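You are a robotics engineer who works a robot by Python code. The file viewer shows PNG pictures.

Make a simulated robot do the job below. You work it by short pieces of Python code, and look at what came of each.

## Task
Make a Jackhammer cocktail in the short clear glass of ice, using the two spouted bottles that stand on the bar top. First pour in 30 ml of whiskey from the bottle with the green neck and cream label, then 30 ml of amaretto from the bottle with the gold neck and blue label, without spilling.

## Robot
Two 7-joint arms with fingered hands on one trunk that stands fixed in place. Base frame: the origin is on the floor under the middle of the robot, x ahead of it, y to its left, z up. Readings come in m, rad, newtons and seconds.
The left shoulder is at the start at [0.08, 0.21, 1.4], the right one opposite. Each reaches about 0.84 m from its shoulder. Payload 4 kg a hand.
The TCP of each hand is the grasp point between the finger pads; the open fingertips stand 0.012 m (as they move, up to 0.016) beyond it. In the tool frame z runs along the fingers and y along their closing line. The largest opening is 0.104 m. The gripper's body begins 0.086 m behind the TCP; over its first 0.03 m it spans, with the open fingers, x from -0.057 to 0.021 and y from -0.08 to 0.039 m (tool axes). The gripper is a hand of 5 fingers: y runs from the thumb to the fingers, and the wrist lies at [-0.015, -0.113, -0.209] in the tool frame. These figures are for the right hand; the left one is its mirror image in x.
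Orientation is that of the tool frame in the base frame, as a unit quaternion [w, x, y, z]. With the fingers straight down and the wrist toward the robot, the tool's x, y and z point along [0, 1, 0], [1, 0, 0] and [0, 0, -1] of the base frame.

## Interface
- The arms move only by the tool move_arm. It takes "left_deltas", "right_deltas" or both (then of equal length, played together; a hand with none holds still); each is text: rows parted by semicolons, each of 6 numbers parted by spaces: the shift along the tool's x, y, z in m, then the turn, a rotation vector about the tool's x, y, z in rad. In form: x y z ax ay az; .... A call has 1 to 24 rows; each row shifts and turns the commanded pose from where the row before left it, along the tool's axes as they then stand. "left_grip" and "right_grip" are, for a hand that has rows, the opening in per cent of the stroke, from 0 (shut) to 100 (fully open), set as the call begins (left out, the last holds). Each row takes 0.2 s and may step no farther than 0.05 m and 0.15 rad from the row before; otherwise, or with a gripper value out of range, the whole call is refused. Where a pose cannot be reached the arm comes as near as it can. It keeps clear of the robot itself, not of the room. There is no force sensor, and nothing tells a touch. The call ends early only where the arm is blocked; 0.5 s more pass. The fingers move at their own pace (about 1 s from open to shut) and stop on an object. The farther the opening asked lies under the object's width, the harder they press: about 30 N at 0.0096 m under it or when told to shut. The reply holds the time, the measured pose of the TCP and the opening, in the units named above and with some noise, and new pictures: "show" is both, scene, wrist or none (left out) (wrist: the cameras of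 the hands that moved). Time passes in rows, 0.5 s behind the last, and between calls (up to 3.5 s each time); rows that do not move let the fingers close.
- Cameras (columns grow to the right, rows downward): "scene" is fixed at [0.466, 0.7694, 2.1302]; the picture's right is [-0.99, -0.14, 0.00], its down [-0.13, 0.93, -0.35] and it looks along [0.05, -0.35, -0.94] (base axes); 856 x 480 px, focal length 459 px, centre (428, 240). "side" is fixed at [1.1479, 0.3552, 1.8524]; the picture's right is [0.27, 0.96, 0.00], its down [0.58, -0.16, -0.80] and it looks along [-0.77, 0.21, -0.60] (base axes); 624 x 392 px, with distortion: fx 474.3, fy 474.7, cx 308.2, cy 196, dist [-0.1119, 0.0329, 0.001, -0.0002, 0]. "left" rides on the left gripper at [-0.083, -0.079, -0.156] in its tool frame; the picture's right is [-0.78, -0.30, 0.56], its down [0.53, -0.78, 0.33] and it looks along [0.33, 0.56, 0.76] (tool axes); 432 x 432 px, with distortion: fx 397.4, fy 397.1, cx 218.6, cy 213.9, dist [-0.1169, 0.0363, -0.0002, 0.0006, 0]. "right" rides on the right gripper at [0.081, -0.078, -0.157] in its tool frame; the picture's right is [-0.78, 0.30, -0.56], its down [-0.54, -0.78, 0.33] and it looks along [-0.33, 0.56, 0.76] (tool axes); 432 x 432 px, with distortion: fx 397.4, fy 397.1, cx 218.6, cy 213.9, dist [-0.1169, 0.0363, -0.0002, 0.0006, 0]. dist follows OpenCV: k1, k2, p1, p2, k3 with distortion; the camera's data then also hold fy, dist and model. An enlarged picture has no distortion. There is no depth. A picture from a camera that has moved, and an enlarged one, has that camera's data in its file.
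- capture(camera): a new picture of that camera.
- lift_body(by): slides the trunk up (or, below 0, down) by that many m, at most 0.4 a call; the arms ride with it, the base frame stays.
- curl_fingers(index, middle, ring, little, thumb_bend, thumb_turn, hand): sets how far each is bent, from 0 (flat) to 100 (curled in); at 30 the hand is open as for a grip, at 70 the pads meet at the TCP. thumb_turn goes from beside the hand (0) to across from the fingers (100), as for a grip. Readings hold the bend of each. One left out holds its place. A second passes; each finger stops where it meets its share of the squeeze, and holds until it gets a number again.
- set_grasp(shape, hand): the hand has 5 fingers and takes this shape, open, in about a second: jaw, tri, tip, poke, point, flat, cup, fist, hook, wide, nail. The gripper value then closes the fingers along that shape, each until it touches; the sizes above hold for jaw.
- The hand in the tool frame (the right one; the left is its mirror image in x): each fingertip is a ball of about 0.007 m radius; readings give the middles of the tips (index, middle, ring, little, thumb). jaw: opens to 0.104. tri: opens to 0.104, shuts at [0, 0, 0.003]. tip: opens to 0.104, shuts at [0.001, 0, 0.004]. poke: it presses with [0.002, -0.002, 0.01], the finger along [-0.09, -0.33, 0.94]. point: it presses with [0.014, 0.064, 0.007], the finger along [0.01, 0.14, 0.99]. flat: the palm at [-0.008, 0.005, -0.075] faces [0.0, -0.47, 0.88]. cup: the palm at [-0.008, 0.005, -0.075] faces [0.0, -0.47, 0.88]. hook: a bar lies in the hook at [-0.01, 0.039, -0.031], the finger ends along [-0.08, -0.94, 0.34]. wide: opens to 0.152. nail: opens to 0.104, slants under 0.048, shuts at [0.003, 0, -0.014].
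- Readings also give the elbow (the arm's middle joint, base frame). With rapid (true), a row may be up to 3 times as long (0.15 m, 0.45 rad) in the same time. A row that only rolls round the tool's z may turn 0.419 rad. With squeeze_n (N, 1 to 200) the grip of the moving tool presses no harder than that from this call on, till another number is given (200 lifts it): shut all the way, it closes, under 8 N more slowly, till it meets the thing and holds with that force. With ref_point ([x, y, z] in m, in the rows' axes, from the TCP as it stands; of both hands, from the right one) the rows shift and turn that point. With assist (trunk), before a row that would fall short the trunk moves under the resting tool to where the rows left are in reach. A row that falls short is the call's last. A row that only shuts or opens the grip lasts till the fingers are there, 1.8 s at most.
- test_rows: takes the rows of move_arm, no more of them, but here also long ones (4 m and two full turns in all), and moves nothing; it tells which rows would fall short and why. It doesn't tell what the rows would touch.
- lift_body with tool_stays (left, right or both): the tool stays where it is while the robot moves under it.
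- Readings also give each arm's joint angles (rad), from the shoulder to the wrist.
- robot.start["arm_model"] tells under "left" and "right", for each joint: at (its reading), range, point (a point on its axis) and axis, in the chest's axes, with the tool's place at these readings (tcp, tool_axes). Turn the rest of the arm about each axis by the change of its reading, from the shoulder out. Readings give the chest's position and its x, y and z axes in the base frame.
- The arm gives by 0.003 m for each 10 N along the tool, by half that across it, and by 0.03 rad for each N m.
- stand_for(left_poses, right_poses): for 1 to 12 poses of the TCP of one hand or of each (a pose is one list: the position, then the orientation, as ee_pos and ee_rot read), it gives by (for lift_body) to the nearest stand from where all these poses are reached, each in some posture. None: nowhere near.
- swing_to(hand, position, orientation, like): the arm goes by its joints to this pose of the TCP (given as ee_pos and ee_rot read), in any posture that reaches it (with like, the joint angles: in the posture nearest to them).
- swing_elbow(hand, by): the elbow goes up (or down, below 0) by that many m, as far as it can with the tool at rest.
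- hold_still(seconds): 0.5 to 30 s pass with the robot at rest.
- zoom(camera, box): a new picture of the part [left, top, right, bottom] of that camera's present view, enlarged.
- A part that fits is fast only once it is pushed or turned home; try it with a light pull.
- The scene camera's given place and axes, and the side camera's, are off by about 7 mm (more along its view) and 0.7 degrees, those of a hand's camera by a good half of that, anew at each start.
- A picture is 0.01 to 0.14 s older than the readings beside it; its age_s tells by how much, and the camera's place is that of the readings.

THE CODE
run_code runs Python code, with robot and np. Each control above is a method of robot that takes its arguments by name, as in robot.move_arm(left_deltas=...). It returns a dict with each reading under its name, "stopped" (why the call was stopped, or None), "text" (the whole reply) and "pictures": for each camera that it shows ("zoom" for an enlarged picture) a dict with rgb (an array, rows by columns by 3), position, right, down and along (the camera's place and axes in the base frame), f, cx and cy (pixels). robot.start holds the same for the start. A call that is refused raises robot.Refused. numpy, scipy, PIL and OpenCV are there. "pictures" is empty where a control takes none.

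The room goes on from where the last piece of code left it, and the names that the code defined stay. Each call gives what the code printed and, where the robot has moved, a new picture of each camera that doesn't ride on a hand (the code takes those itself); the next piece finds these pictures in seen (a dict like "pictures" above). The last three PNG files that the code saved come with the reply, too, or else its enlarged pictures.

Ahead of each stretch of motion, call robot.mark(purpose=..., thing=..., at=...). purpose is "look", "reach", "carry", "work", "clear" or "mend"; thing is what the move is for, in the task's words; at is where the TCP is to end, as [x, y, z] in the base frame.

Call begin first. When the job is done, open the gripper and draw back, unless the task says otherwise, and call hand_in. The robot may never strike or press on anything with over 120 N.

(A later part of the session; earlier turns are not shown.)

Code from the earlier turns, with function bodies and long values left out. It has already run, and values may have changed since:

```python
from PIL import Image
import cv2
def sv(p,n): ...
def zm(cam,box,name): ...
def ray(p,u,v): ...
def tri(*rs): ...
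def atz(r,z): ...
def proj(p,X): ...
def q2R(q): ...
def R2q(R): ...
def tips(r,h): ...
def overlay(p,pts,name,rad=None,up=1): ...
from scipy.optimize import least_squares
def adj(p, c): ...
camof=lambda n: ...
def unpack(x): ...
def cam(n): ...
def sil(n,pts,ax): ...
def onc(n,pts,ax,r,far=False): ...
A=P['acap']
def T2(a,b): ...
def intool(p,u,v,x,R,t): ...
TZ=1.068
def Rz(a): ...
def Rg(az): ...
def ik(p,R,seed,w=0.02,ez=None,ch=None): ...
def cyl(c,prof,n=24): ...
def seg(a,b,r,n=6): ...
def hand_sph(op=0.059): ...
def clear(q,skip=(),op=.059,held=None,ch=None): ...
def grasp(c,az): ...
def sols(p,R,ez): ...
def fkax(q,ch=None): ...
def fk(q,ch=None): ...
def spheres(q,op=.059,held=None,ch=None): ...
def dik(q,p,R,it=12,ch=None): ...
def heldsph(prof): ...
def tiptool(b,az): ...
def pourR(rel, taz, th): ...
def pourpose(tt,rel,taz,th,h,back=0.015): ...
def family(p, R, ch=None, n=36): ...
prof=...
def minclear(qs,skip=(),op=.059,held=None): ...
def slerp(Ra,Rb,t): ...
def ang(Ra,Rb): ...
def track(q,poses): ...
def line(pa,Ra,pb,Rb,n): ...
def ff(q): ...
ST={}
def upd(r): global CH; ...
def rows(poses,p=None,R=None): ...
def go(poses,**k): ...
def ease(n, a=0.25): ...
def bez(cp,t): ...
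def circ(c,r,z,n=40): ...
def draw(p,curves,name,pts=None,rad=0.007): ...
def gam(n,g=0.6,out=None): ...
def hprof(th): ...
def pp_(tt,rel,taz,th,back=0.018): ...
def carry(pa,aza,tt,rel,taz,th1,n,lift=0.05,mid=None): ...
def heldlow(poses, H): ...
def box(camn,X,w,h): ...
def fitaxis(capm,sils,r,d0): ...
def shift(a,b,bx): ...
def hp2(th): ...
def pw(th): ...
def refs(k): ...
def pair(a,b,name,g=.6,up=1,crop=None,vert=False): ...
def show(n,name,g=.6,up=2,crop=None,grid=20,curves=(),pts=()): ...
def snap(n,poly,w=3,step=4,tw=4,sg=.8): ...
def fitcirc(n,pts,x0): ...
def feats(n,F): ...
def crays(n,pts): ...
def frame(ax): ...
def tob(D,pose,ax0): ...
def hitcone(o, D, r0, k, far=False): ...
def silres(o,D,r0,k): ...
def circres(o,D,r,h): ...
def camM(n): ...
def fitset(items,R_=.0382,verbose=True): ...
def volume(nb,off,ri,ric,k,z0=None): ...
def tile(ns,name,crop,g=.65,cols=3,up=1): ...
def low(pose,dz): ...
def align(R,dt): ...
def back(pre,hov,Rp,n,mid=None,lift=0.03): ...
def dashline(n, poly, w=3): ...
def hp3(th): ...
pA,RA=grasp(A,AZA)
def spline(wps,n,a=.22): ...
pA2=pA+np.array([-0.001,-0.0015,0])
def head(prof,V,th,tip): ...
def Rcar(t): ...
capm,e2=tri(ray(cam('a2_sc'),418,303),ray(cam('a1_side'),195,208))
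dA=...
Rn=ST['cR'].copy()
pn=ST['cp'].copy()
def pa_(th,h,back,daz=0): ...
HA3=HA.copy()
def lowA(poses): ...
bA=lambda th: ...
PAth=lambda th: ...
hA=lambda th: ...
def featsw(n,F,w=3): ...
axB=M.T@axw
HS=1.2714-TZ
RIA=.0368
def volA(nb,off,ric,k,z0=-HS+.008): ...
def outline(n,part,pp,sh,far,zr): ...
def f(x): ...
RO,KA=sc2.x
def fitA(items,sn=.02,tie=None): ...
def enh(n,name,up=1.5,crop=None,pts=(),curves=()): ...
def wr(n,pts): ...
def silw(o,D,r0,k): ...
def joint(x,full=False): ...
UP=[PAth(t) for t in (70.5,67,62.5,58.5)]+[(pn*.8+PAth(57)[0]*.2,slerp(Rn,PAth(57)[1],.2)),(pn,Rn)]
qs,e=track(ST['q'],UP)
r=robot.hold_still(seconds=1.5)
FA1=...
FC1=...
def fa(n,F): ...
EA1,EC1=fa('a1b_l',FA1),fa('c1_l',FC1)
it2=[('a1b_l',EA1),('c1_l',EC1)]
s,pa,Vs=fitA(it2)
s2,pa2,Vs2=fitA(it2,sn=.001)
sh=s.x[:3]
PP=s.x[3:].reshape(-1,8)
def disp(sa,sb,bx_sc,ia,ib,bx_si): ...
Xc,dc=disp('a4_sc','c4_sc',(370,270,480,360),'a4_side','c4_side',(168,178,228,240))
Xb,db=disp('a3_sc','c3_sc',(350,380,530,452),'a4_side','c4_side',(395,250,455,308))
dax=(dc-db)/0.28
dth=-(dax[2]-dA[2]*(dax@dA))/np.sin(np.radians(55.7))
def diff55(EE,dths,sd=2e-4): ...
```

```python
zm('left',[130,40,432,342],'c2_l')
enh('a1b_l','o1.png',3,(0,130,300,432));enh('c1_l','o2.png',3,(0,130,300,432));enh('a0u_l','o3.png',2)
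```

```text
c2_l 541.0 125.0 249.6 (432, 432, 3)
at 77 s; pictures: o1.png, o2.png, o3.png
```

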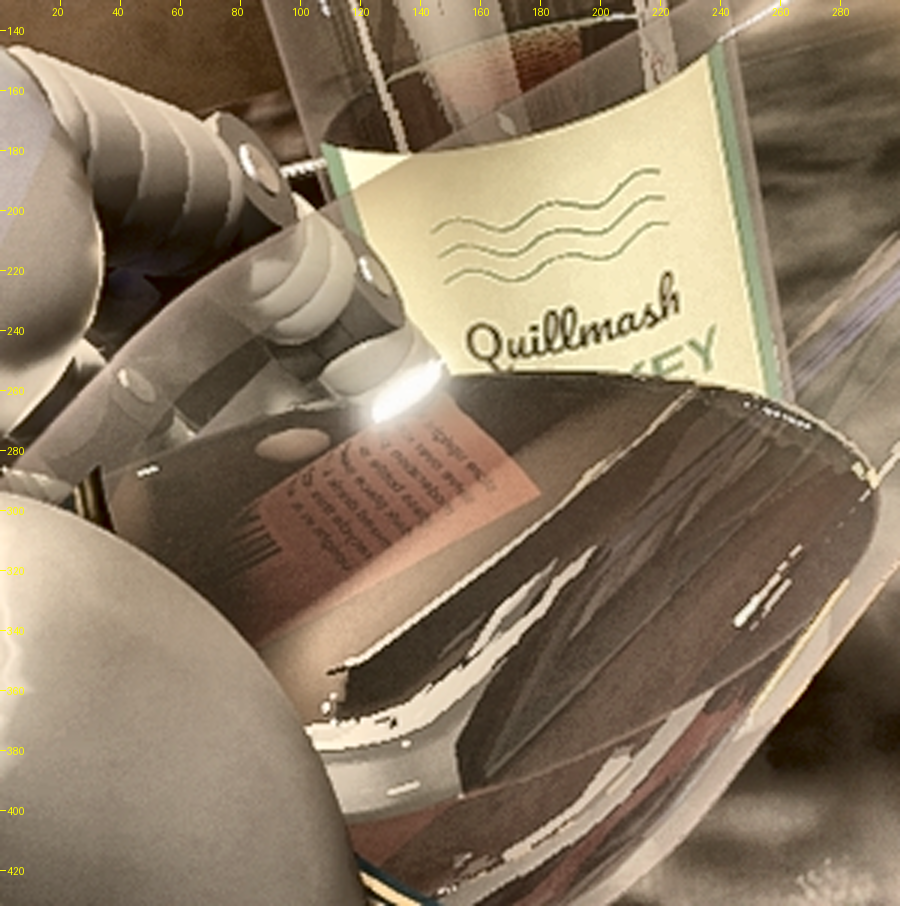

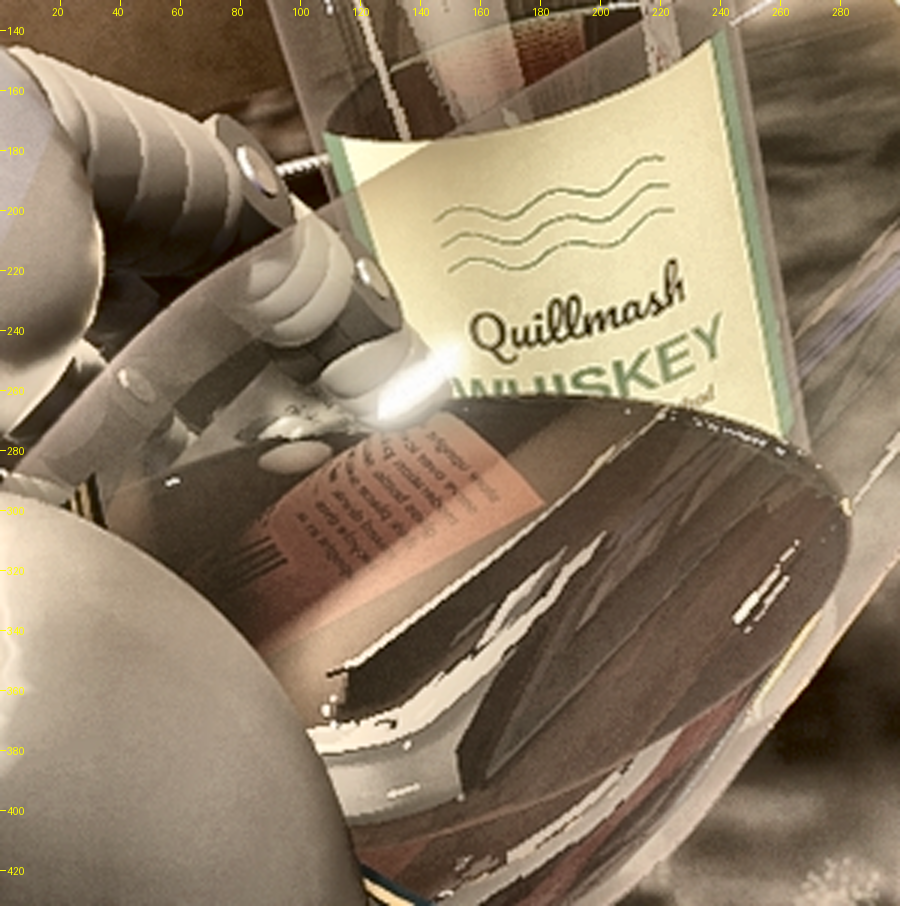

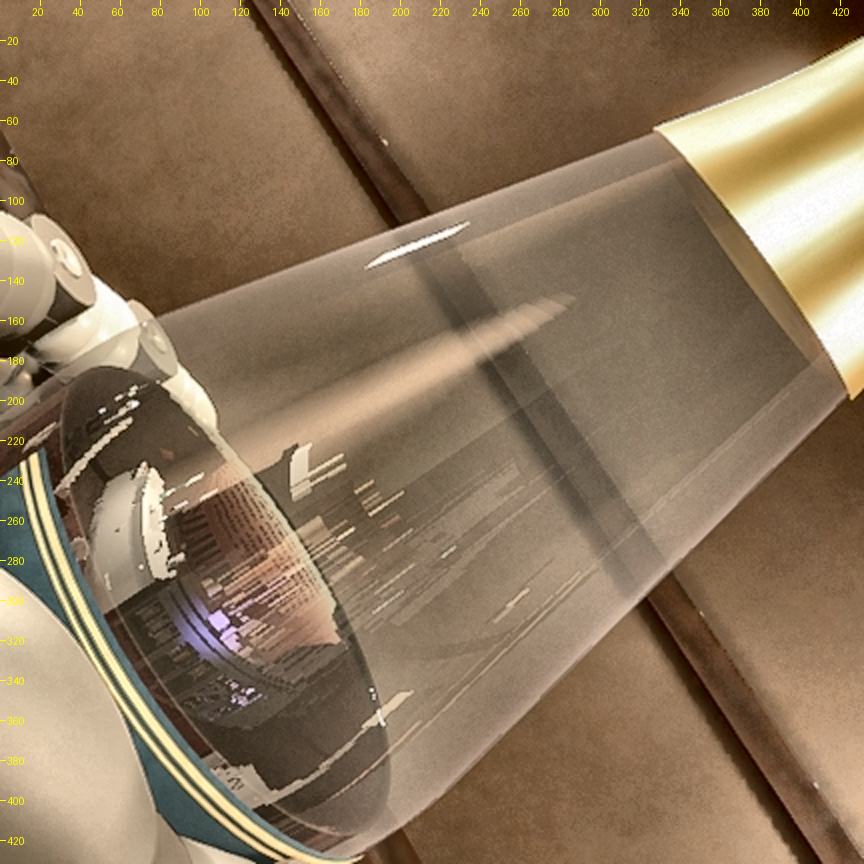

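```python
def S_(n,*polys,w=3): return np.concatenate([snap(n,p,w=w) for p in polys])
def Dl(n,*polys,w=2.5): return np.concatenate([dashline(n,p,w=w) for p in polys])
UPS=[(12,280),(28,263)],[(38,251),(55,234),(75,218)],[(104,199),(112,195)],[(120,190),(133,183)]
G1=dict(sleeve=EA1['sleeve'],out=np.r_[EA1['cone'],S_('a1b_l',*UPS,[(172,161),(195,148.5)],[(262,360),(244,384),(228,403),(212,420),(203,428)])],
  far=np.r_[EA1['far']],near=EA1['near'])
G2=dict(sleeve=EC1['sleeve'],out=np.r_[EC1['cone'],S_('c1_l',*[np.array(p)-(0,.7) for p in UPS],[(172,159.5),(195,147)],[(261,359),(243,383),(227,402),(211,419),(202,427)])],
  far=np.r_[EC1['far'],S_('c1_l',[(38,292),(56,285)])],near=EC1['near'])
G1['far']=np.r_[G1['far'],S_('a1b_l',[(38,286),(60,277)])]
G0=dict(sleeve=S_('a0u_l',[(330,66),(350,87),(375,118),(400,154),(422,192)]),out=S_('a0u_l',[(90,154),(190,116)],[(220,105),(322,66)],[(420,202),(342,277)],[(315,303),(228,387),(205,406),(185,420)],[(25,191),(45,175),(62,165)]),
  far=S_('a0u_l',[(62,184),(80,192)],[(110,221),(135,251),(160,290),(178,325),(190,360),(194,385),(190,405)]),near=Dl('a0u_l',[(33,240),(45,282),(65,322),(90,357)]))
def prof(z,R_,r0,k,w): return -w*np.logaddexp(-R_/w,-(r0+k*z)/w)
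TT2=np.linspace(.09,.22,131)
def volP(nb,off,pi_):
    z=np.linspace(-HS+.008,.02,3001);r=np.maximum(prof(z,*pi_),.012);s_=np.hypot(nb[0],nb[1])+1e-9;u=np.clip((off-nb[2]*z)/s_/r,-1,1)
    return float((r*r*(np.pi-np.arccos(u)+u*np.sqrt(1-u*u))).sum()*(z[1]-z[0])*1e6)
def fitP(EE,x0s,ties=()):
    gs=[camM(n)[0].T@np.array([0,0,1.]) for n,_ in EE]
    def f(x,full=False):
        k,ro,w,ri,ric,wi=x[:6];PP=x[6:].reshape(-1,8);res=[];Vs=[];ths=[]
        for (n,E),pp,g_ in zip(EE,PP,gs):
            g=lambda key:tob(crays(n,E[key]),pp,axB)
            o,D,B=g('sleeve');res.append(circres(o,D,ro+.0005,0))
            o,D,B=g('out');X=o+D[:,None,:]*TT2[None,:,None];res.append((np.hypot(X[...,0],X[...,1])-prof(X[...,2],.0391,ro,k,w)).min(1))
            nb=B.T@(cv2.Rodrigues(frame(g_)[:,:2]@pp[5:7])[0]@g_);ths.append(np.arccos(nb[2]))
            for key in ('far','near'):
                o,D,B=g(key);t=(pp[7]-o@nb)/(D@nb);X=o+D*t[:,None];res.append((np.hypot(X[:,0],X[:,1])-prof(X[:,2],ri,ric,k,wi))*np.abs(D@nb))
            if full: Vs.append(volP(nb,pp[7],(ri,ric,k,wi)))
        if full: return Vs,np.degrees(ths),[round(float(np.median(np.abs(r_)))*1e3,2) for r_ in res]
        ex=[(ths[j]-ths[i]-d_)/sd for i,j,d_,sd in ties]
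        return np.r_[np.concatenate(res)*1e4,np.repeat(ex,10),np.repeat([(ro-.019)/1e-4,(k-KA)/.003],10),(PP[:,5:7]/.01).ravel()]
    x0=np.r_[KA,RO,.001,.0366,.016,.001,np.concatenate(x0s)]
    s=least_squares(f,x0,loss='soft_l1',f_scale=.6,x_scale='jac');Vs,ths,rr=f(s.x,True);print(s.cost.round(1),s.x[:6]);print(np.round(s.x[6:].reshape(-1,8),4));print(np.round(Vs,1),ths,rr);return s,Vs
Mu,cu=camM('a0u_l');axu=Mu.T@np.array([0,0,1.]);ou=Mu.T@(np.array([A[0],A[1],1.2714])-cu);rv=np.cross(axB,axu);xu=np.r_[ou+[.003,0,.001],frame(axB)[:,:2].T@rv,0,0,-.077]
x1=np.r_[.0535,-.025,.14,-.012,0,0,0,-.042];x2=np.r_[.0525,-.025,.14,-.012,0.008,0,0,-.0445]
EE=[('a0u_l',G0),('a1b_l',G1),('c1_l',G2)]
sP,Vs=fitP(EE,[xu,x1,x2]);print('poured',Vs[1]-Vs[2],Vs[0]-Vs[2])
sP,Vs=fitP(EE,[xu,x1,x2],[(1,2,dth,3e-4)]);print('poured',Vs[1]-Vs[2],Vs[0]-Vs[2])
for (n,E),nm in zip(EE,('o1.png','o2.png','o3.png')): show(n,nm,g=.5,pts=np.concatenate(list(E.values())))
```

```text
Traceback (most recent call last):
  File "code65", line 4, in <module>
    G1=dict(sleeve=EA1['sleeve'],out=np.r_[EA1['cone'],S_('a1b_l',*UPS,[(172,161),(195,148.5)],[(262,360),(244,384),(228,403),(212,420),(203,428)])],
                                                       ~~^^^^^^^^^^^^^^^^^^^^^^^^^^^^^^^^^^^^^^^^^^^^^^^^^^^^^^^^^^^^^^^^^^^^^^^^^^^^^^^^^^^^^^^^^^
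  File "code65", line 1, in S_
    def S_(n,*polys,w=3): return np.concatenate([snap(n,p,w=w) for p in polys])
                                 ~~~~~~~~~~~~~~^^^^^^^^^^^^^^^^^^^^^^^^^^^^^^^^
ValueError: all the input arrays must have same number of dimensions, but the array at index 0 has 1 dimension(s) and the array at index 1 has 2 dimension(s)
at 77 s; pictures: none, as the robot has not moved
```

```python
def S_(n,*polys,w=3.5): return np.concatenate([snap(n,p,w=w).reshape(-1,2) for p in polys])
UPS=[(12,279),(28,262)],[(38,251),(55,234),(75,218)],[(104,199),(112,195)],[(120,190),(133,183)]
G1=dict(sleeve=EA1['sleeve'],out=np.r_[EA1['cone'],S_('a1b_l',*UPS,[(172,161),(195,148.5)],[(262,360),(244,384),(228,403),(212,420),(203,428)])],
  far=np.r_[EA1['far']],near=EA1['near'])
G2=dict(sleeve=EC1['sleeve'],out=np.r_[EC1['cone'],S_('c1_l',*[np.array(p)-(0,.7) for p in UPS],[(172,159.5),(195,147)],[(261,359),(243,383),(227,402),(211,419),(202,427)])],
  far=np.r_[EC1['far'],S_('c1_l',[(38,292),(56,285)])],near=EC1['near'])
G1['far']=np.r_[G1['far'],S_('a1b_l',[(38,286),(60,277)])]
G0=dict(sleeve=S_('a0u_l',[(330,66),(350,87),(375,118),(400,154),(422,192)]),out=S_('a0u_l',[(90,154),(190,116)],[(220,105),(322,66)],[(420,202),(342,277)],[(315,303),(228,387),(205,406),(185,420)],[(25,191),(45,175),(62,165)]),
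  far=S_('a0u_l',[(62,184),(80,192)],[(110,221),(135,251),(160,290),(178,325),(190,360),(194,385),(190,405)]),near=Dl('a0u_l',[(33,240),(45,282),(65,322),(90,357)]))
def prof(z,R_,r0,k,w): return -w*np.logaddexp(-R_/w,-(r0+k*z)/w)
TT2=np.linspace(.09,.22,131)
def volP(nb,off,pi_):
    z=np.linspace(-HS+.008,.02,3001);r=np.maximum(prof(z,*pi_),.012);s_=np.hypot(nb[0],nb[1])+1e-9;u=np.clip((off-nb[2]*z)/s_/r,-1,1)
    a=r*r*(np.pi-np.arccos(u)+u*np.sqrt(1-u*u));return float(a.sum()*(z[1]-z[0])*1e6)
def fitP(EE,x0s,ties=()):
    gs=[camM(n)[0].T@np.array([0,0,1.]) for n,_ in EE]
    def f(x,full=False):
        k,ro,w,ri,ric,wi=x[:6];PP=x[6:].reshape(-1,8);res=[];Vs=[];ths=[]
        for (n,E),pp,g_ in zip(EE,PP,gs):
            g=lambda key:tob(crays(n,E[key]),pp,axB)
            o,D,B=g('sleeve');res.append(circres(o,D,ro+.0005,0))
            o,D,B=g('out');X=o+D[:,None,:]*TT2[None,:,None];res.append((np.hypot(X[...,0],X[...,1])-prof(X[...,2],.0391,ro,k,w)).min(1))
            nb=B.T@(cv2.Rodrigues(frame(g_)[:,:2]@pp[5:7])[0]@g_);ths.append(np.arccos(nb[2]))
            for key in ('far','near'):
                o,D,B=g(key);t=(pp[7]-o@nb)/(D@nb);X=o+D*t[:,None];res.append((np.hypot(X[:,0],X[:,1])-prof(X[:,2],ri,ric,k,wi))*np.abs(D@nb))
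            if full: Vs.append(volP(nb,pp[7],(ri,ric,k,wi)))
        if full: return Vs,np.degrees(ths),[round(float(np.median(np.abs(r_)))*1e3,2) for r_ in res]
        ex=[(ths[j]-ths[i]-d_)/sd for i,j,d_,sd in ties]
        return np.r_[np.concatenate(res)*1e4,np.repeat(ex,10),np.repeat([(ro-.019)/1e-4,(k-KA)/.003],10),(PP[:,5:7]/.01).ravel()]
    x0=np.r_[KA,RO,.001,.0366,.016,.001,np.concatenate(x0s)]
    s=least_squares(f,x0,loss='soft_l1',f_scale=.6,x_scale='jac');Vs,ths,rr=f(s.x,True);print(s.cost.round(1),s.x[:6]);print(np.round(s.x[6:].reshape(-1,8),4));print(np.round(Vs,1),ths,rr);return s,Vs
Mu,cu=camM('a0u_l');axu=Mu.T@np.array([0,0,1.]);ou=Mu.T@(np.array([A[0],A[1],1.2714])-cu);rv=np.cross(axB,axu);xu=np.r_[ou+[.003,0,.001],frame(axB)[:,:2].T@rv,0,0,-.077]
x1=np.r_[.0535,-.025,.14,-.012,0,0,0,-.042];x2=np.r_[.0525,-.025,.14,-.012,0.008,0,0,-.0445]
EE=[('a0u_l',G0),('a1b_l',G1),('c1_l',G2)]
sP,Vs=fitP(EE,[xu,x1,x2]);print('poured',Vs[1]-Vs[2],Vs[0]-Vs[2])
sP,Vs=fitP(EE,[xu,x1,x2],[(1,2,dth,3e-4)]);print('poured',Vs[1]-Vs[2],Vs[0]-Vs[2])
for (n,E),nm in zip(EE,('o1.png','o2.png','o3.png')): show(n,nm,g=.5,pts=np.concatenate(list(E.values())))
```

```text
258.8 [-0.2753  0.019   0.001   0.0369  0.0165  0.001 ]
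[[ 0.0705 -0.0174  0.1494  0.075  -0.1453  0.0106 -0.0004 -0.078 ]
 [ 0.0538 -0.025   0.1407 -0.0181 -0.0048  0.0015 -0.0008 -0.0415]
 [ 0.0532 -0.0255  0.1408 -0.0357  0.004   0.0006  0.0099 -0.0455]]
[501.7 503.4 476.6] [ 0.8936 55.735  55.8589] [0.03, 0.01, 0.16, 0.01, 0.03, 0.04, 0.08, 0.04, 0.06, 0.05, 0.06, 0.08]
poured 26.761995736286906 25.117316638254806
262.9 [-0.2754  0.019   0.001   0.0369  0.0165  0.001 ]
[[ 0.0706 -0.0174  0.1495  0.074  -0.1451  0.0103 -0.0002 -0.0781]
 [ 0.0538 -0.025   0.1408 -0.0184 -0.0053  0.0016  0.001  -0.0415]
 [ 0.0531 -0.0255  0.1407 -0.0316  0.0056  0.0013  0.0039 -0.0455]]
[501.2 502.7 479.5] [ 0.9354 55.8587 55.5221] [0.03, 0.02, 0.15, 0.01, 0.03, 0.05, 0.08, 0.04, 0.05, 0.05, 0.09, 0.08]
poured 23.173422349091936 21.748585897639657
at 77 s; pictures: o1.png, o2.png, o3.png
```

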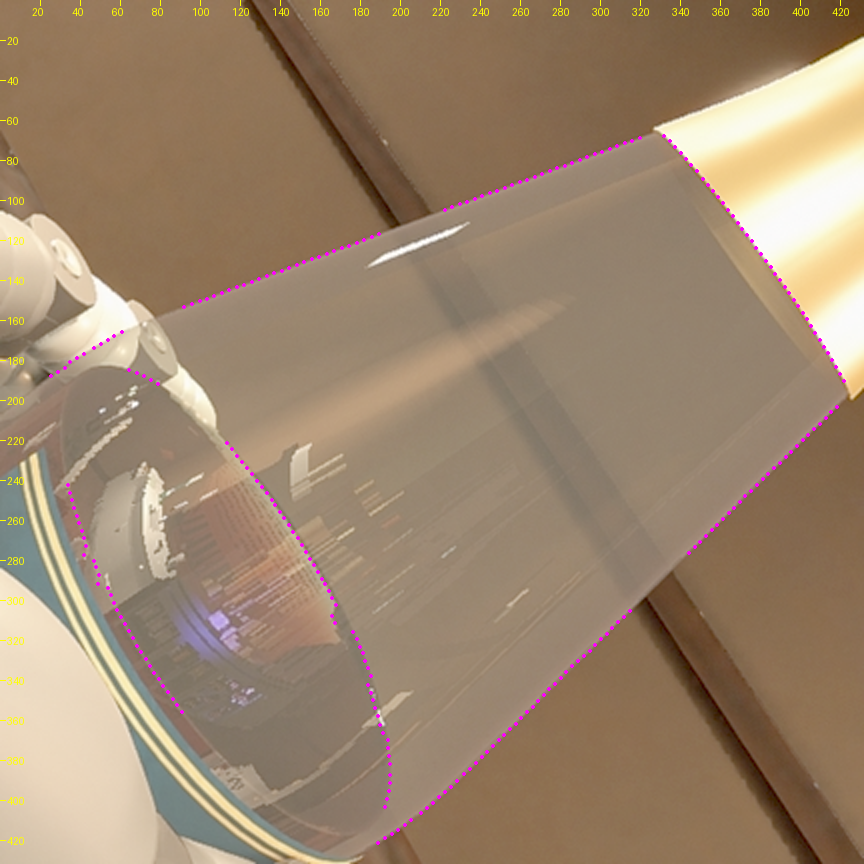

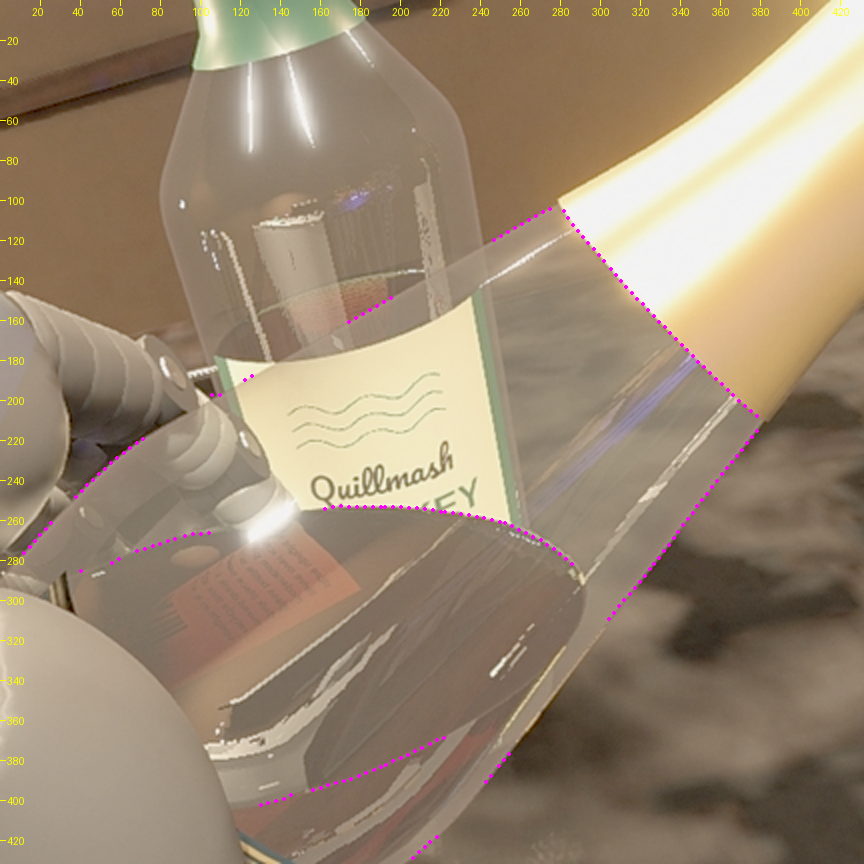

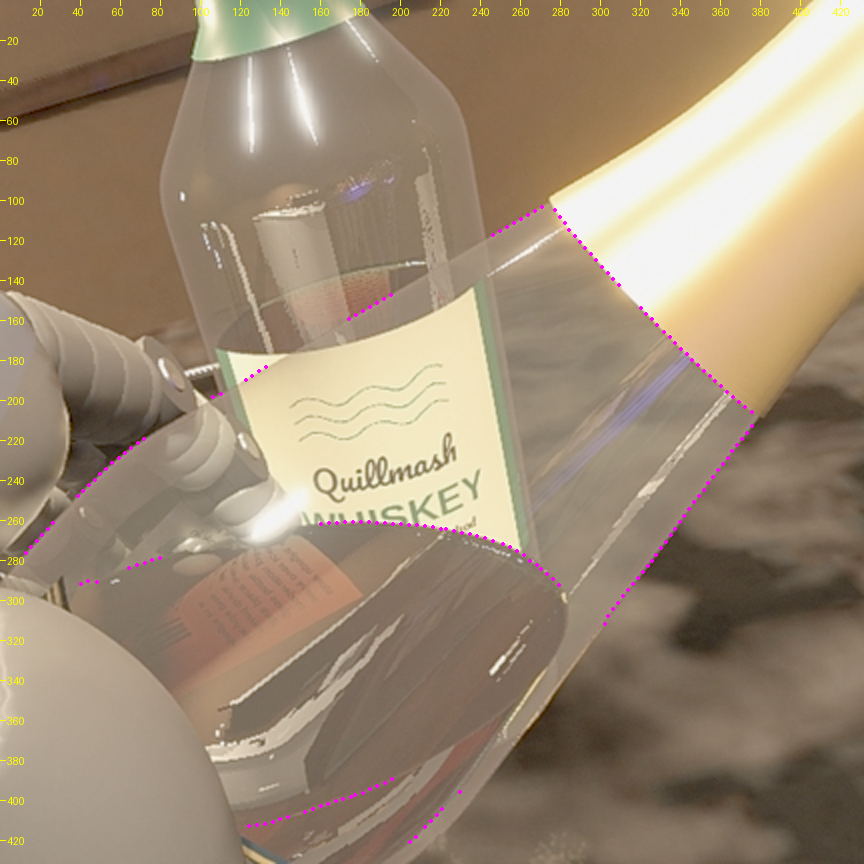

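```python
LOW=np.array([(264,363),(246.5,386),(230.5,405.5),(214,422),(205,430)])
G1['out']=np.r_[EA1['cone'],S_('a1b_l',*UPS[:2],[(172,161),(195,148.5)]),S_('a1b_l',LOW,w=2)]
G2['out']=np.r_[EC1['cone'],S_('c1_l',*[np.array(p)-(0,.7) for p in UPS[:2]],[(172,159.5),(195,147)]),S_('c1_l',LOW-(.7,.5),w=2)]
G1['far']=G1['far'][~((G1['far'][:,0]>95)&(G1['far'][:,0]<120))];G2['far']=G2['far'][G2['far'][:,0]>58];G1['far']=G1['far'][G1['far'][:,0]>58]
sP,Vs=fitP(EE,[xu,x1,x2]);print('poured',Vs[1]-Vs[2],Vs[0]-Vs[2])
sP,Vs=fitP(EE,[xu,x1,x2],[(1,2,dth,3e-4)]);print('poured',Vs[1]-Vs[2],Vs[0]-Vs[2])
PI=(sP.x[3],sP.x[4],sP.x[0],sP.x[5])
def levelw(n,pts,cap,ax,which):
    B=frame(ax);o0=cap-ax*(A[2]-1.2714);out=[]
    for u,v in pts:
        o,d_=ray(cam(n),u+.5,v+.5);t=np.linspace(.75,1.25,10001);X=(o+t[:,None]*d_-o0)@B;g=np.hypot(X[:,0],X[:,1])-prof(X[:,2],*PI);i=np.where(np.diff(np.sign(g))!=0)[0]
        if len(i)<2: out.append(np.nan);continue
        i=i[which];tt=t[i]+(t[1]-t[0])*g[i]/(g[i]-g[i+1]);out.append((o+tt*d_-o0)[2])
    return np.array(out),B.T@np.array([0,0,1.])
cap1=capm+[-0.0005,-0.001,0];ax1=dA;cap2=cap1+dc;ax2=ax1+dax-ax1*(dax@ax1);ax2/=np.linalg.norm(ax2)
sc_a=S_('a3_sc',[(228,78),(235,52),(250,34),(270,24),(295,23)],w=4);sc_c=S_('c3_sc',[(231,88),(239,61),(254,43),(273,33),(297,31)],w=4)
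sd_a=Dl('a0b_side',[(205,260),(230,260),(260,256),(290,245),(318,229)],w=3);sd_c=Dl('c0b_side',[(205,265),(230,266),(260,262),(290,251),(322,233)],w=3)
for (n1,p1,n2,p2,wh) in (('a3_sc',sc_a,'c3_sc',sc_c,1),('a0b_side',sd_a,'c0b_side',sd_c,0)):
    l1,nb1=levelw(n1,p1,cap1,ax1,wh);l2,nb2=levelw(n2,p2,cap2,ax2,wh);print(n1,np.round(l1*1e3,1),np.round(l2*1e3,1))
    Va,Vb=volP(nb1,np.nanmedian(l1),PI),volP(nb2,np.nanmedian(l2),PI);print('  V',Va,Vb,Va-Vb)
show('c1_l','o1.png',g=.5,pts=np.concatenate(list(G2.values())));enh('a3_sc','o2.png',4,(200,0,420,140),pts=sc_a);enh('c3_sc','o3.png',4,(200,0,420,140),pts=sc_c)
```

```text
164.4 [-0.2762  0.019   0.0009  0.0366  0.0162  0.001 ]
[[ 0.0707 -0.0175  0.1497  0.0718 -0.1447  0.0068  0.0017 -0.0783]
 [ 0.0538 -0.025   0.1408 -0.0173 -0.0047 -0.0051 -0.0008 -0.0416]
 [ 0.0528 -0.0254  0.1406 -0.0196  0.0087 -0.0002  0.0007 -0.0449]]
[493.5 496.8 478.5] [ 0.836  55.6634 55.3778] [0.03, 0.02, 0.15, 0.01, 0.03, 0.04, 0.06, 0.04, 0.02, 0.04, 0.04, 0.09]
poured 18.29547750921762 14.969939072399143
164.5 [-0.2762  0.019   0.0009  0.0366  0.0162  0.001 ]
[[ 0.0707 -0.0175  0.1497  0.0718 -0.1447  0.0068  0.0017 -0.0783]
 [ 0.0538 -0.025   0.1408 -0.0173 -0.0048 -0.0048 -0.0004 -0.0415]
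 [ 0.0528 -0.0254  0.1406 -0.0196  0.0087 -0.0001  0.0002 -0.0449]]
[493.6 496.9 478.7] [ 0.8418 55.6886 55.3516] [0.03, 0.02, 0.15, 0.01, 0.03, 0.04, 0.06, 0.04, 0.02, 0.04, 0.04, 0.08]
poured 18.14705928250237 14.892616689351826
a3_sc [-41.8 -42.1 -42.1 -42.1 -42.1 -42.1 -42.1 -42.  -44.3 -44.3 -42.2 -42.2 -42.2 -42.3 -42.3 -42.3 -42.4 -42.3 -42.4 -42.3 -42.5 -42.9 -42.9 -42.7] [-47.5 -47.8 -44.5 -44.6 -44.8 -45.  -45.  -47.4 -47.5 -47.5 -45.1 -45.2 -45.2 -45.3 -45.3 -45.3 -45.3 -45.3 -45.4 -45.5 -45.5 -45.6 -45.9 -45.8]
  V 491.83242562298 475.42536547645847 16.40706014652153
a0b_side [-44.5 -44.5 -44.2 -44.1 -44.  -44.  -44.  -44.  -43.9 -44.  -44.  -43.9 -43.8 -43.9 -43.9 -43.9 -43.8   nan   nan   nan   nan   nan   nan   nan   nan   nan
   nan   nan   nan   nan] [-49.4 -49.3 -48.9 -48.7 -48.7 -48.7 -48.4 -48.4 -48.3 -48.2 -48.1 -48.1 -48.1 -48.  -47.9 -47.9 -47.9 -47.9   nan   nan   nan   nan   nan   nan   nan   nan
   nan   nan   nan   nan   nan]
  V 481.03549010136436 456.51860063923505 24.516889462129313
at 77 s; pictures: o1.png, o2.png, o3.png
```

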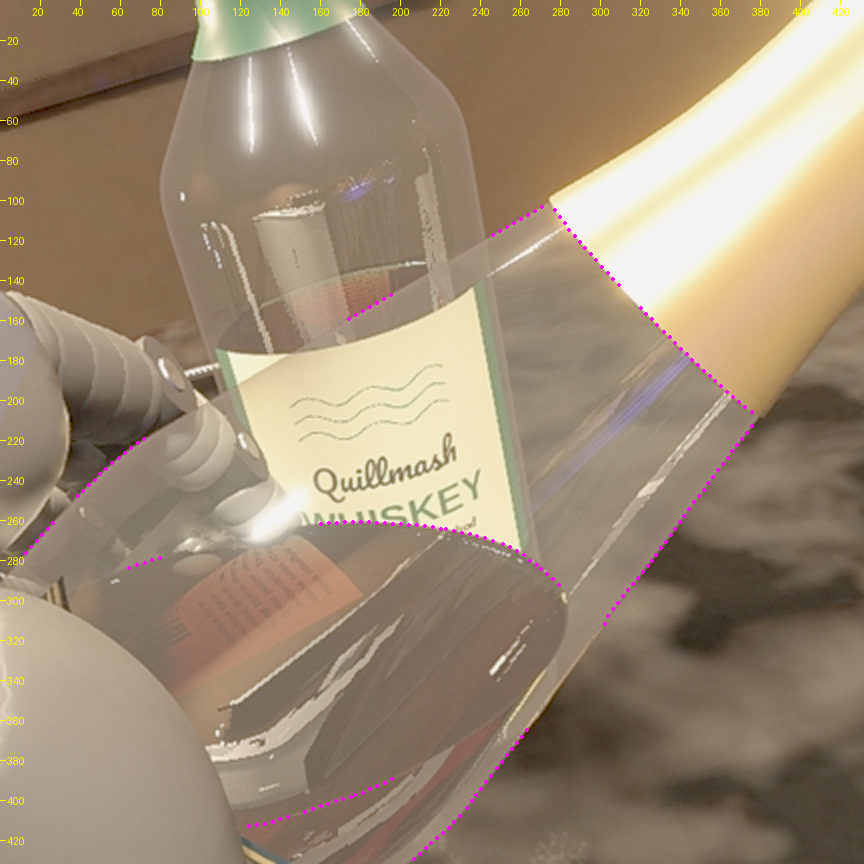

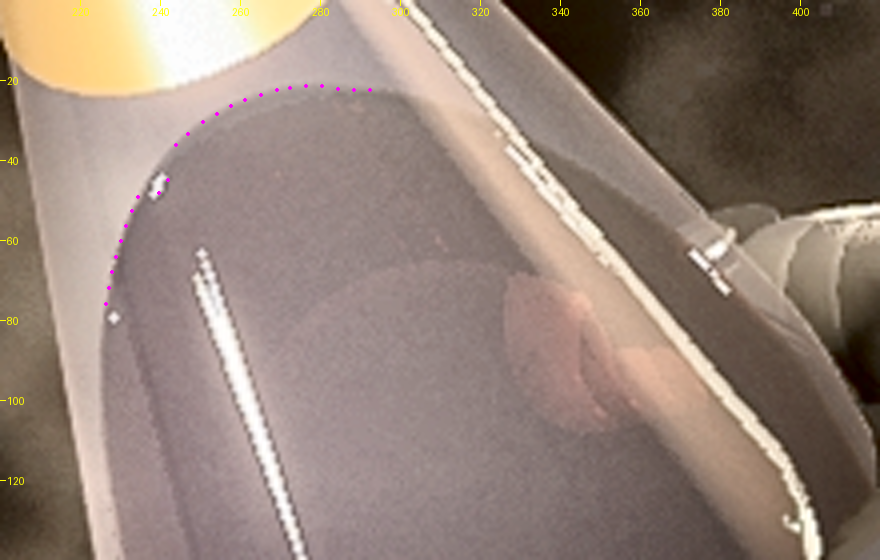

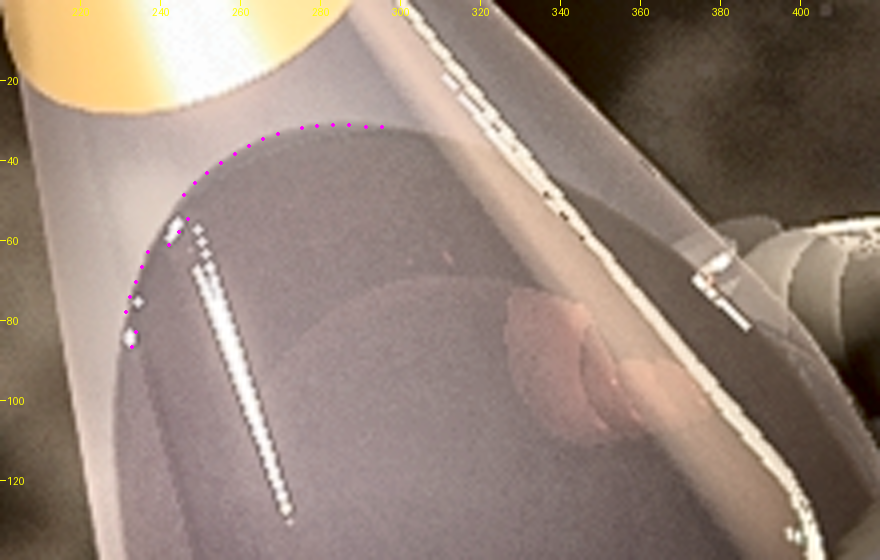

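```python
P2=[PAth(t) for t in (58.5,64,70,76,82,88,94,99.5,103.4)]+[PAth(103.4)]*5+[PAth(t) for t in (99,93,87,81,75,69,63.5,58.5)]+[(pn,Rn)]
qs,e=track(ST['q'],P2);mc=minclear(qs,('amar',),.04,HA3);print(e,mc);assert min(v[0] for v in mc.values())>0.022
robot.mark(purpose='work',thing='pour amaretto into the glass of ice, up to 30 ml',at=[float(x) for x in PAth(103.4)[0]])
t_before=ST['r']['time'];r=go(P2);print(r['left_bend'],r['time']-t_before)
r=robot.hold_still(seconds=1.5);upd(r)
zm('left',[130,40,432,342],'d1_l');zm('side',[256,222,360,288],'d1g_side');zm('scene',[385,265,545,365],'sp9_sc');zm('scene',[470,370,610,470],'d3_sc');zm('scene',[425,290,545,357],'d4_sc');zm('side',[285,130,425,218],'d4_side')
show('d1_l','o1.png',g=.5);tile(['a0g_side','b1g_side','d1g_side'],'o2.png',(160,20,460,388),up=1.6,cols=3);pair('sp8_sc','sp9_sc','o3.png',g=.65,crop=(100,0,700,480))
```

```text
4.0348000987341785e-06 {'whisky': (0.032, 'hand'), 'straw': (0.029, 'wrist'), 'glass': (0.032, 'held')}
t 82.5 stop None p [0.3111 0.7196 1.1787] err mm [ 1.9 -0.3 -0.3] rot [-0.005  0.003 -0.001] w 0.0561 q [ 0.79  1.46  1.84  1.4  -0.3  -1.54 -1.41] elb [0.3074, 0.4058, 1.3725] chest z 1.3999
[48.0, 48.0, 46.0, 48.0, 50.0, 100.0] 5.0
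t 84.0 stop None p [0.3111 0.7192 1.1783] err mm [ 1.9 -0.7 -0.7] rot [-0.002  0.003 -0.002] w 0.0561 q [ 0.79  1.46  1.84  1.41 -0.3  -1.54 -1.41] elb [0.3013, 0.4051, 1.3706] chest z 1.3999
d1_l 541.0 125.0 249.6 (432, 432, 3)
d1g_side 2775.4 313.2 -152.1 (388, 624, 3)
sp9_sc 2203.7 250.4 -120.0 (480, 856, 3)
d3_sc 2203.7 -109.6 -624.0 (480, 856, 3)
d4_sc 3274.9 21.4 -355.6 (480, 856, 3)
d4_side 2076.2 104.6 291.6 (388, 624, 3)
at 84 s; pictures: scene, side, o1.png, o2.png, o3.png
```

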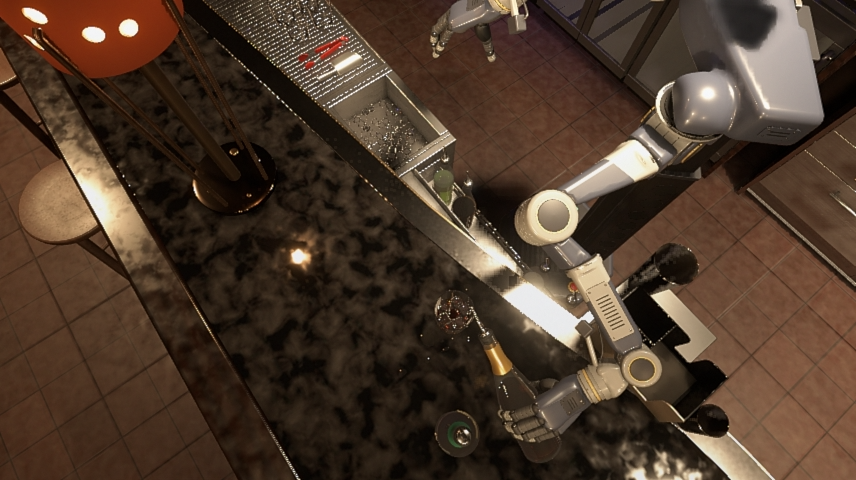

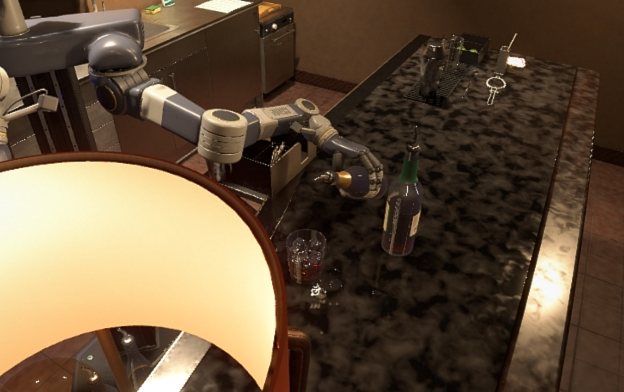

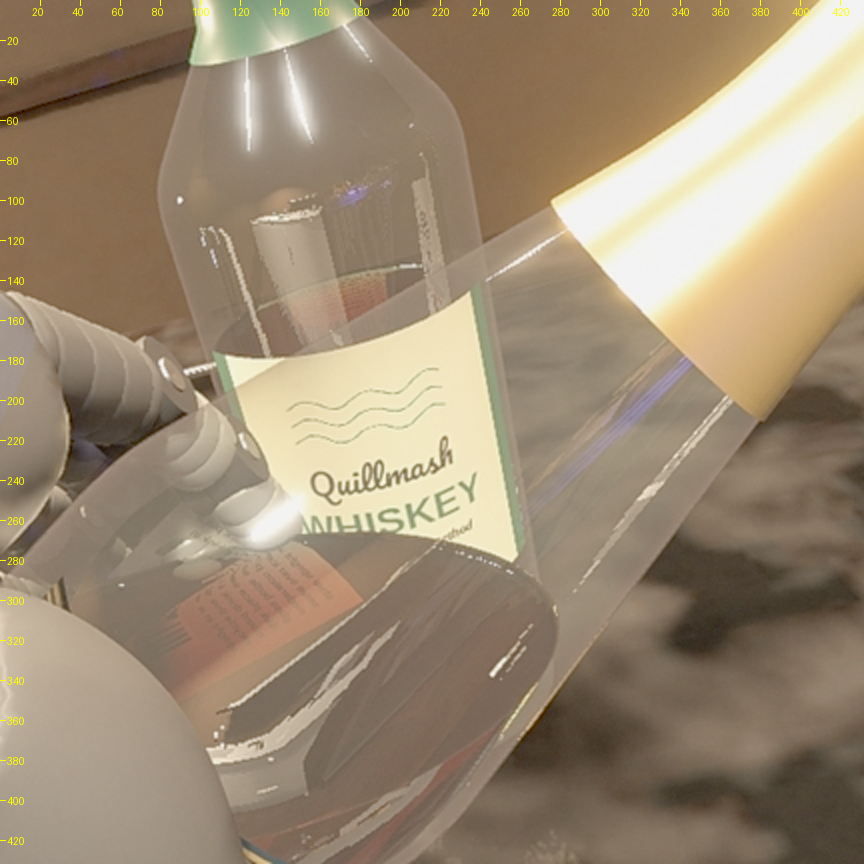

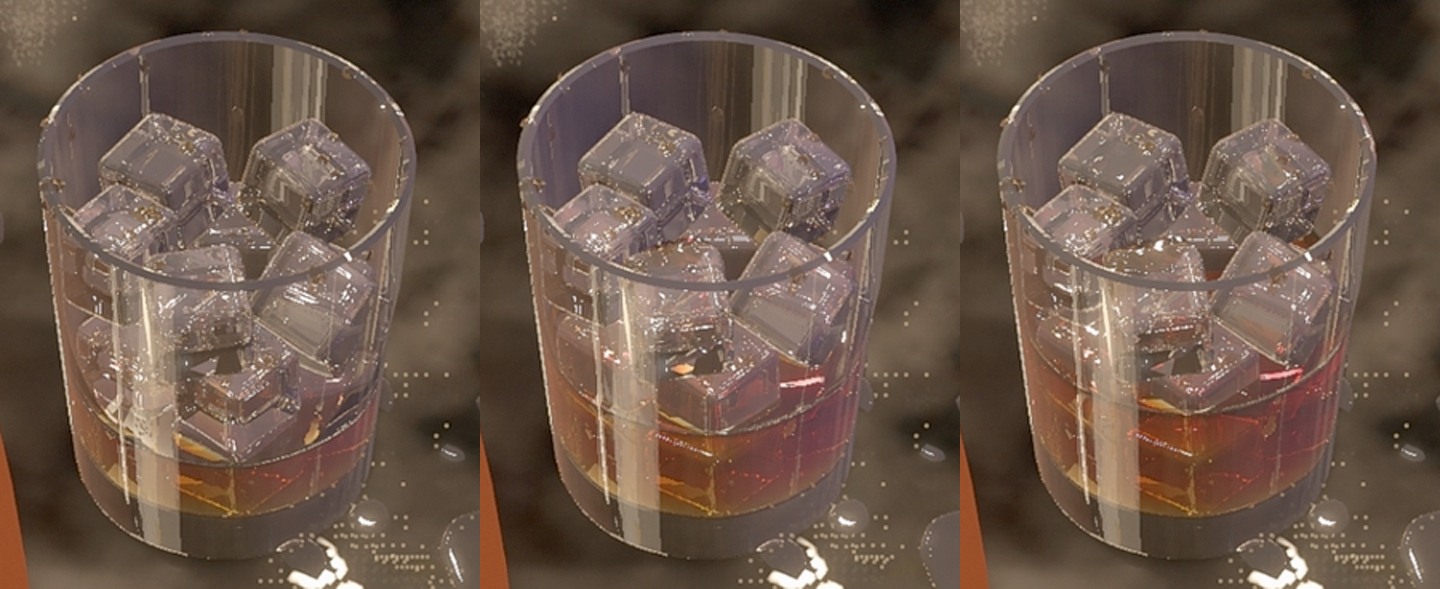

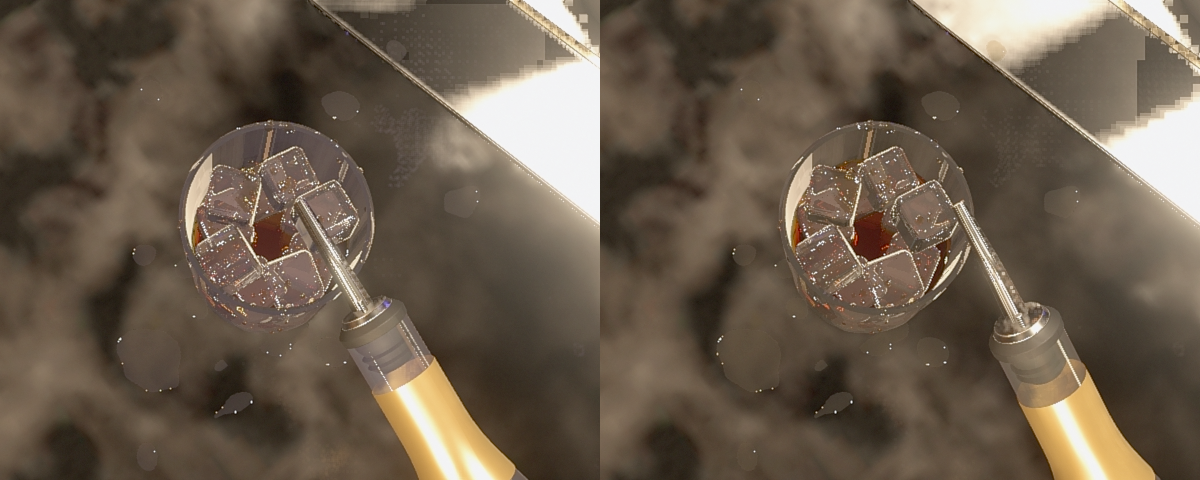

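```python
n='d1_l'
G3=dict(sleeve=S_(n,[(278,103),(302,131),(333,163),(358,188),(378,206)]),out=np.r_[S_(n,[(245,120),(272,103)],[(378,213),(324,281),(295,317)]),S_(n,*[np.array(p)-(0,.3) for p in UPS[:2]],[(172,160.5),(195,148)]),S_(n,LOW-(.3,.2),w=2)],
  far=S_(n,[(158,265),(190,266),(220,270),(245,278),(262,286),(274,298)],[(66,285),(84,279)]),near=Dl(n,[(128,418),(150,412),(175,403),(195,393)]))
Xc,dc3=disp('a4_sc','d4_sc',(370,270,480,360),'a4_side','d4_side',(168,178,228,240));Xb,db3=disp('a3_sc','d3_sc',(350,380,530,452),'a4_side','d4_side',(395,250,455,308))
dax3=(dc3-db3)/0.28;dth3=-(dax3[2]-dA[2]*(dax3@dA))/np.sin(np.radians(55.7));print(dc3*1e3,db3*1e3,np.degrees(dth3))
EE3=EE+[(n,G3)];sP,Vs=fitP(EE3,[xu,x1,x2,x2+np.r_[0,0,0,0,0,0,0,-.002]],[(1,2,dth,3e-4),(1,3,dth3,3e-4)]);print('poured',Vs[1]-np.array(Vs))
show(n,'o1.png',g=.5,pts=np.concatenate(list(G3.values())))
capT=Rn.T@(cap1+dc3-pn);ax3=dA+dax3-dA*(dax3@dA);dT=Rn.T@(ax3/np.linalg.norm(ax3))
dT=dT+np.array([0,0.003,-0.02]);dT/=np.linalg.norm(dT)   # the whiskey leaned a little further once upright
gripT=capT-(Rn.T@ax3)*capT[0]/(Rn.T@ax3)[0];baseTA=gripT-dT*((A[2]-TZ)-np.linalg.norm(capT-gripT));print(dT,gripT,baseTA)
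RpA=align(RA,dT);ppA0=np.array([A[0],A[1],TZ])-RpA@baseTA;hovA=ppA0+[0,0,0.02];print(ppA0,pA2)
wp=[pn,[0.362,0.662,1.285],[0.485,0.624,1.33],[0.612,0.612,1.312],hovA+[-0.008,0,0.04],hovA]
ps,tt_=spline(wp,24,a=.18)
Ral=RA.T@RpA
RB=[(p_,Rcar(1-t)@slerp(np.eye(3),Ral,np.clip((t-.35)/.55,0,1))) for p_,t in zip(ps,tt_)];RB[-1]=(hovA,RpA)
qs,e=track(ST['q'],RB);print(e,np.round(qs[:,5],2),np.round(qs[-1],2),lowA(RB),max(ang(a[1],b[1]) for a,b in zip(RB,RB[1:])))
for i in range(24): print(i,clear(qs[i],('amar',),.042,HA3))
print(robot.test_rows(left_deltas=rows(RB))['text'])
```

```text
[-0.9225  0.6866 -0.322 ] [-0.3641 -0.1146 -0.9535] -0.21877962225535308
206.0 [-0.2762  0.0191  0.0009  0.0366  0.0161  0.0012]
[[ 0.0707 -0.0175  0.1498  0.0724 -0.1448  0.0048  0.0028 -0.0783]
 [ 0.0538 -0.025   0.1409 -0.0166 -0.005  -0.0079  0.002  -0.0415]
 [ 0.0528 -0.0254  0.1406 -0.019   0.0085 -0.0035  0.0028 -0.0448]
 [ 0.053  -0.0249  0.1407 -0.0189  0.0049 -0.0047  0.0038 -0.0465]]
[491.6 494.3 476.2 464.5] [ 0.6849 55.8098 55.4726 55.5915] [0.03, 0.02, 0.15, 0.01, 0.03, 0.04, 0.05, 0.04, 0.02, 0.04, 0.04, 0.08, 0.03, 0.04, 0.05, 0.09]
poured [ 2.6968  0.     18.1065 29.8819]
[-0.9794  0.0747 -0.1877] [ 0.     -0.0031 -0.0178] [ 0.1181 -0.0121  0.0048]
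[0.6874 0.6169 1.1854] [0.6844 0.6111 1.185 ]
9.015720561478146e-05 [-1.54 -1.56 -1.59 -1.62 -1.61 -1.58 -1.53 -1.46 -1.37 -1.26 -1.13 -1.01 -0.88 -0.75 -0.63 -0.51 -0.39 -0.25 -0.06  0.19  0.29  0.33  0.35  0.37] [ 0.11  0.98  0.94  0.78  1.    0.37 -0.3 ] [0.028 0.037 0.049 0.066 0.082 0.097 0.11  0.121 0.129 0.136 0.14  0.143 0.144 0.144 0.141 0.135 0.126 0.114 0.098 0.077 0.056 0.038 0.026 0.02 ] 0.08080667952840503
0 {'whisky': (0.036, 'hand'), 'straw': (0.034, 'wrist')}
1 {'whisky': (0.037, 'hand'), 'straw': (0.039, 'wrist')}
2 {'whisky': (0.038, 'hand'), 'straw': (0.049, 'wrist')}
3 {'whisky': (0.041, 'hand'), 'straw': (0.061, 'wrist')}
4 {'whisky': (0.049, 'hand')}
5 {'whisky': (0.055, 'hand')}
6 {'whisky': (0.055, 'held')}
7 {'whisky': (0.052, 'held')}
8 {'whisky': (0.052, 'held')}
9 {'whisky': (0.055, 'held')}
10 {'whisky': (0.064, 'held'), 'glass': (0.059, 'held')}
11 {'glass': (0.053, 'held')}
12 {'glass': (0.051, 'held')}
13 {'glass': (0.053, 'held')}
14 {'glass': (0.06, 'held')}
15 {}
16 {}
17 {}
18 {}
19 {}
20 {}
21 {}
22 {}
23 {}
every row is in reach
left fingertips at the last pose, as now bent (base frame): [[0.678, 0.652, 1.212], [0.674, 0.652, 1.195], [0.667, 0.652, 1.18], [0.651, 0.647, 1.167], [0.706, 0.582, 1.199]]
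at 84 s; pictures: scene, side, o1.png
```

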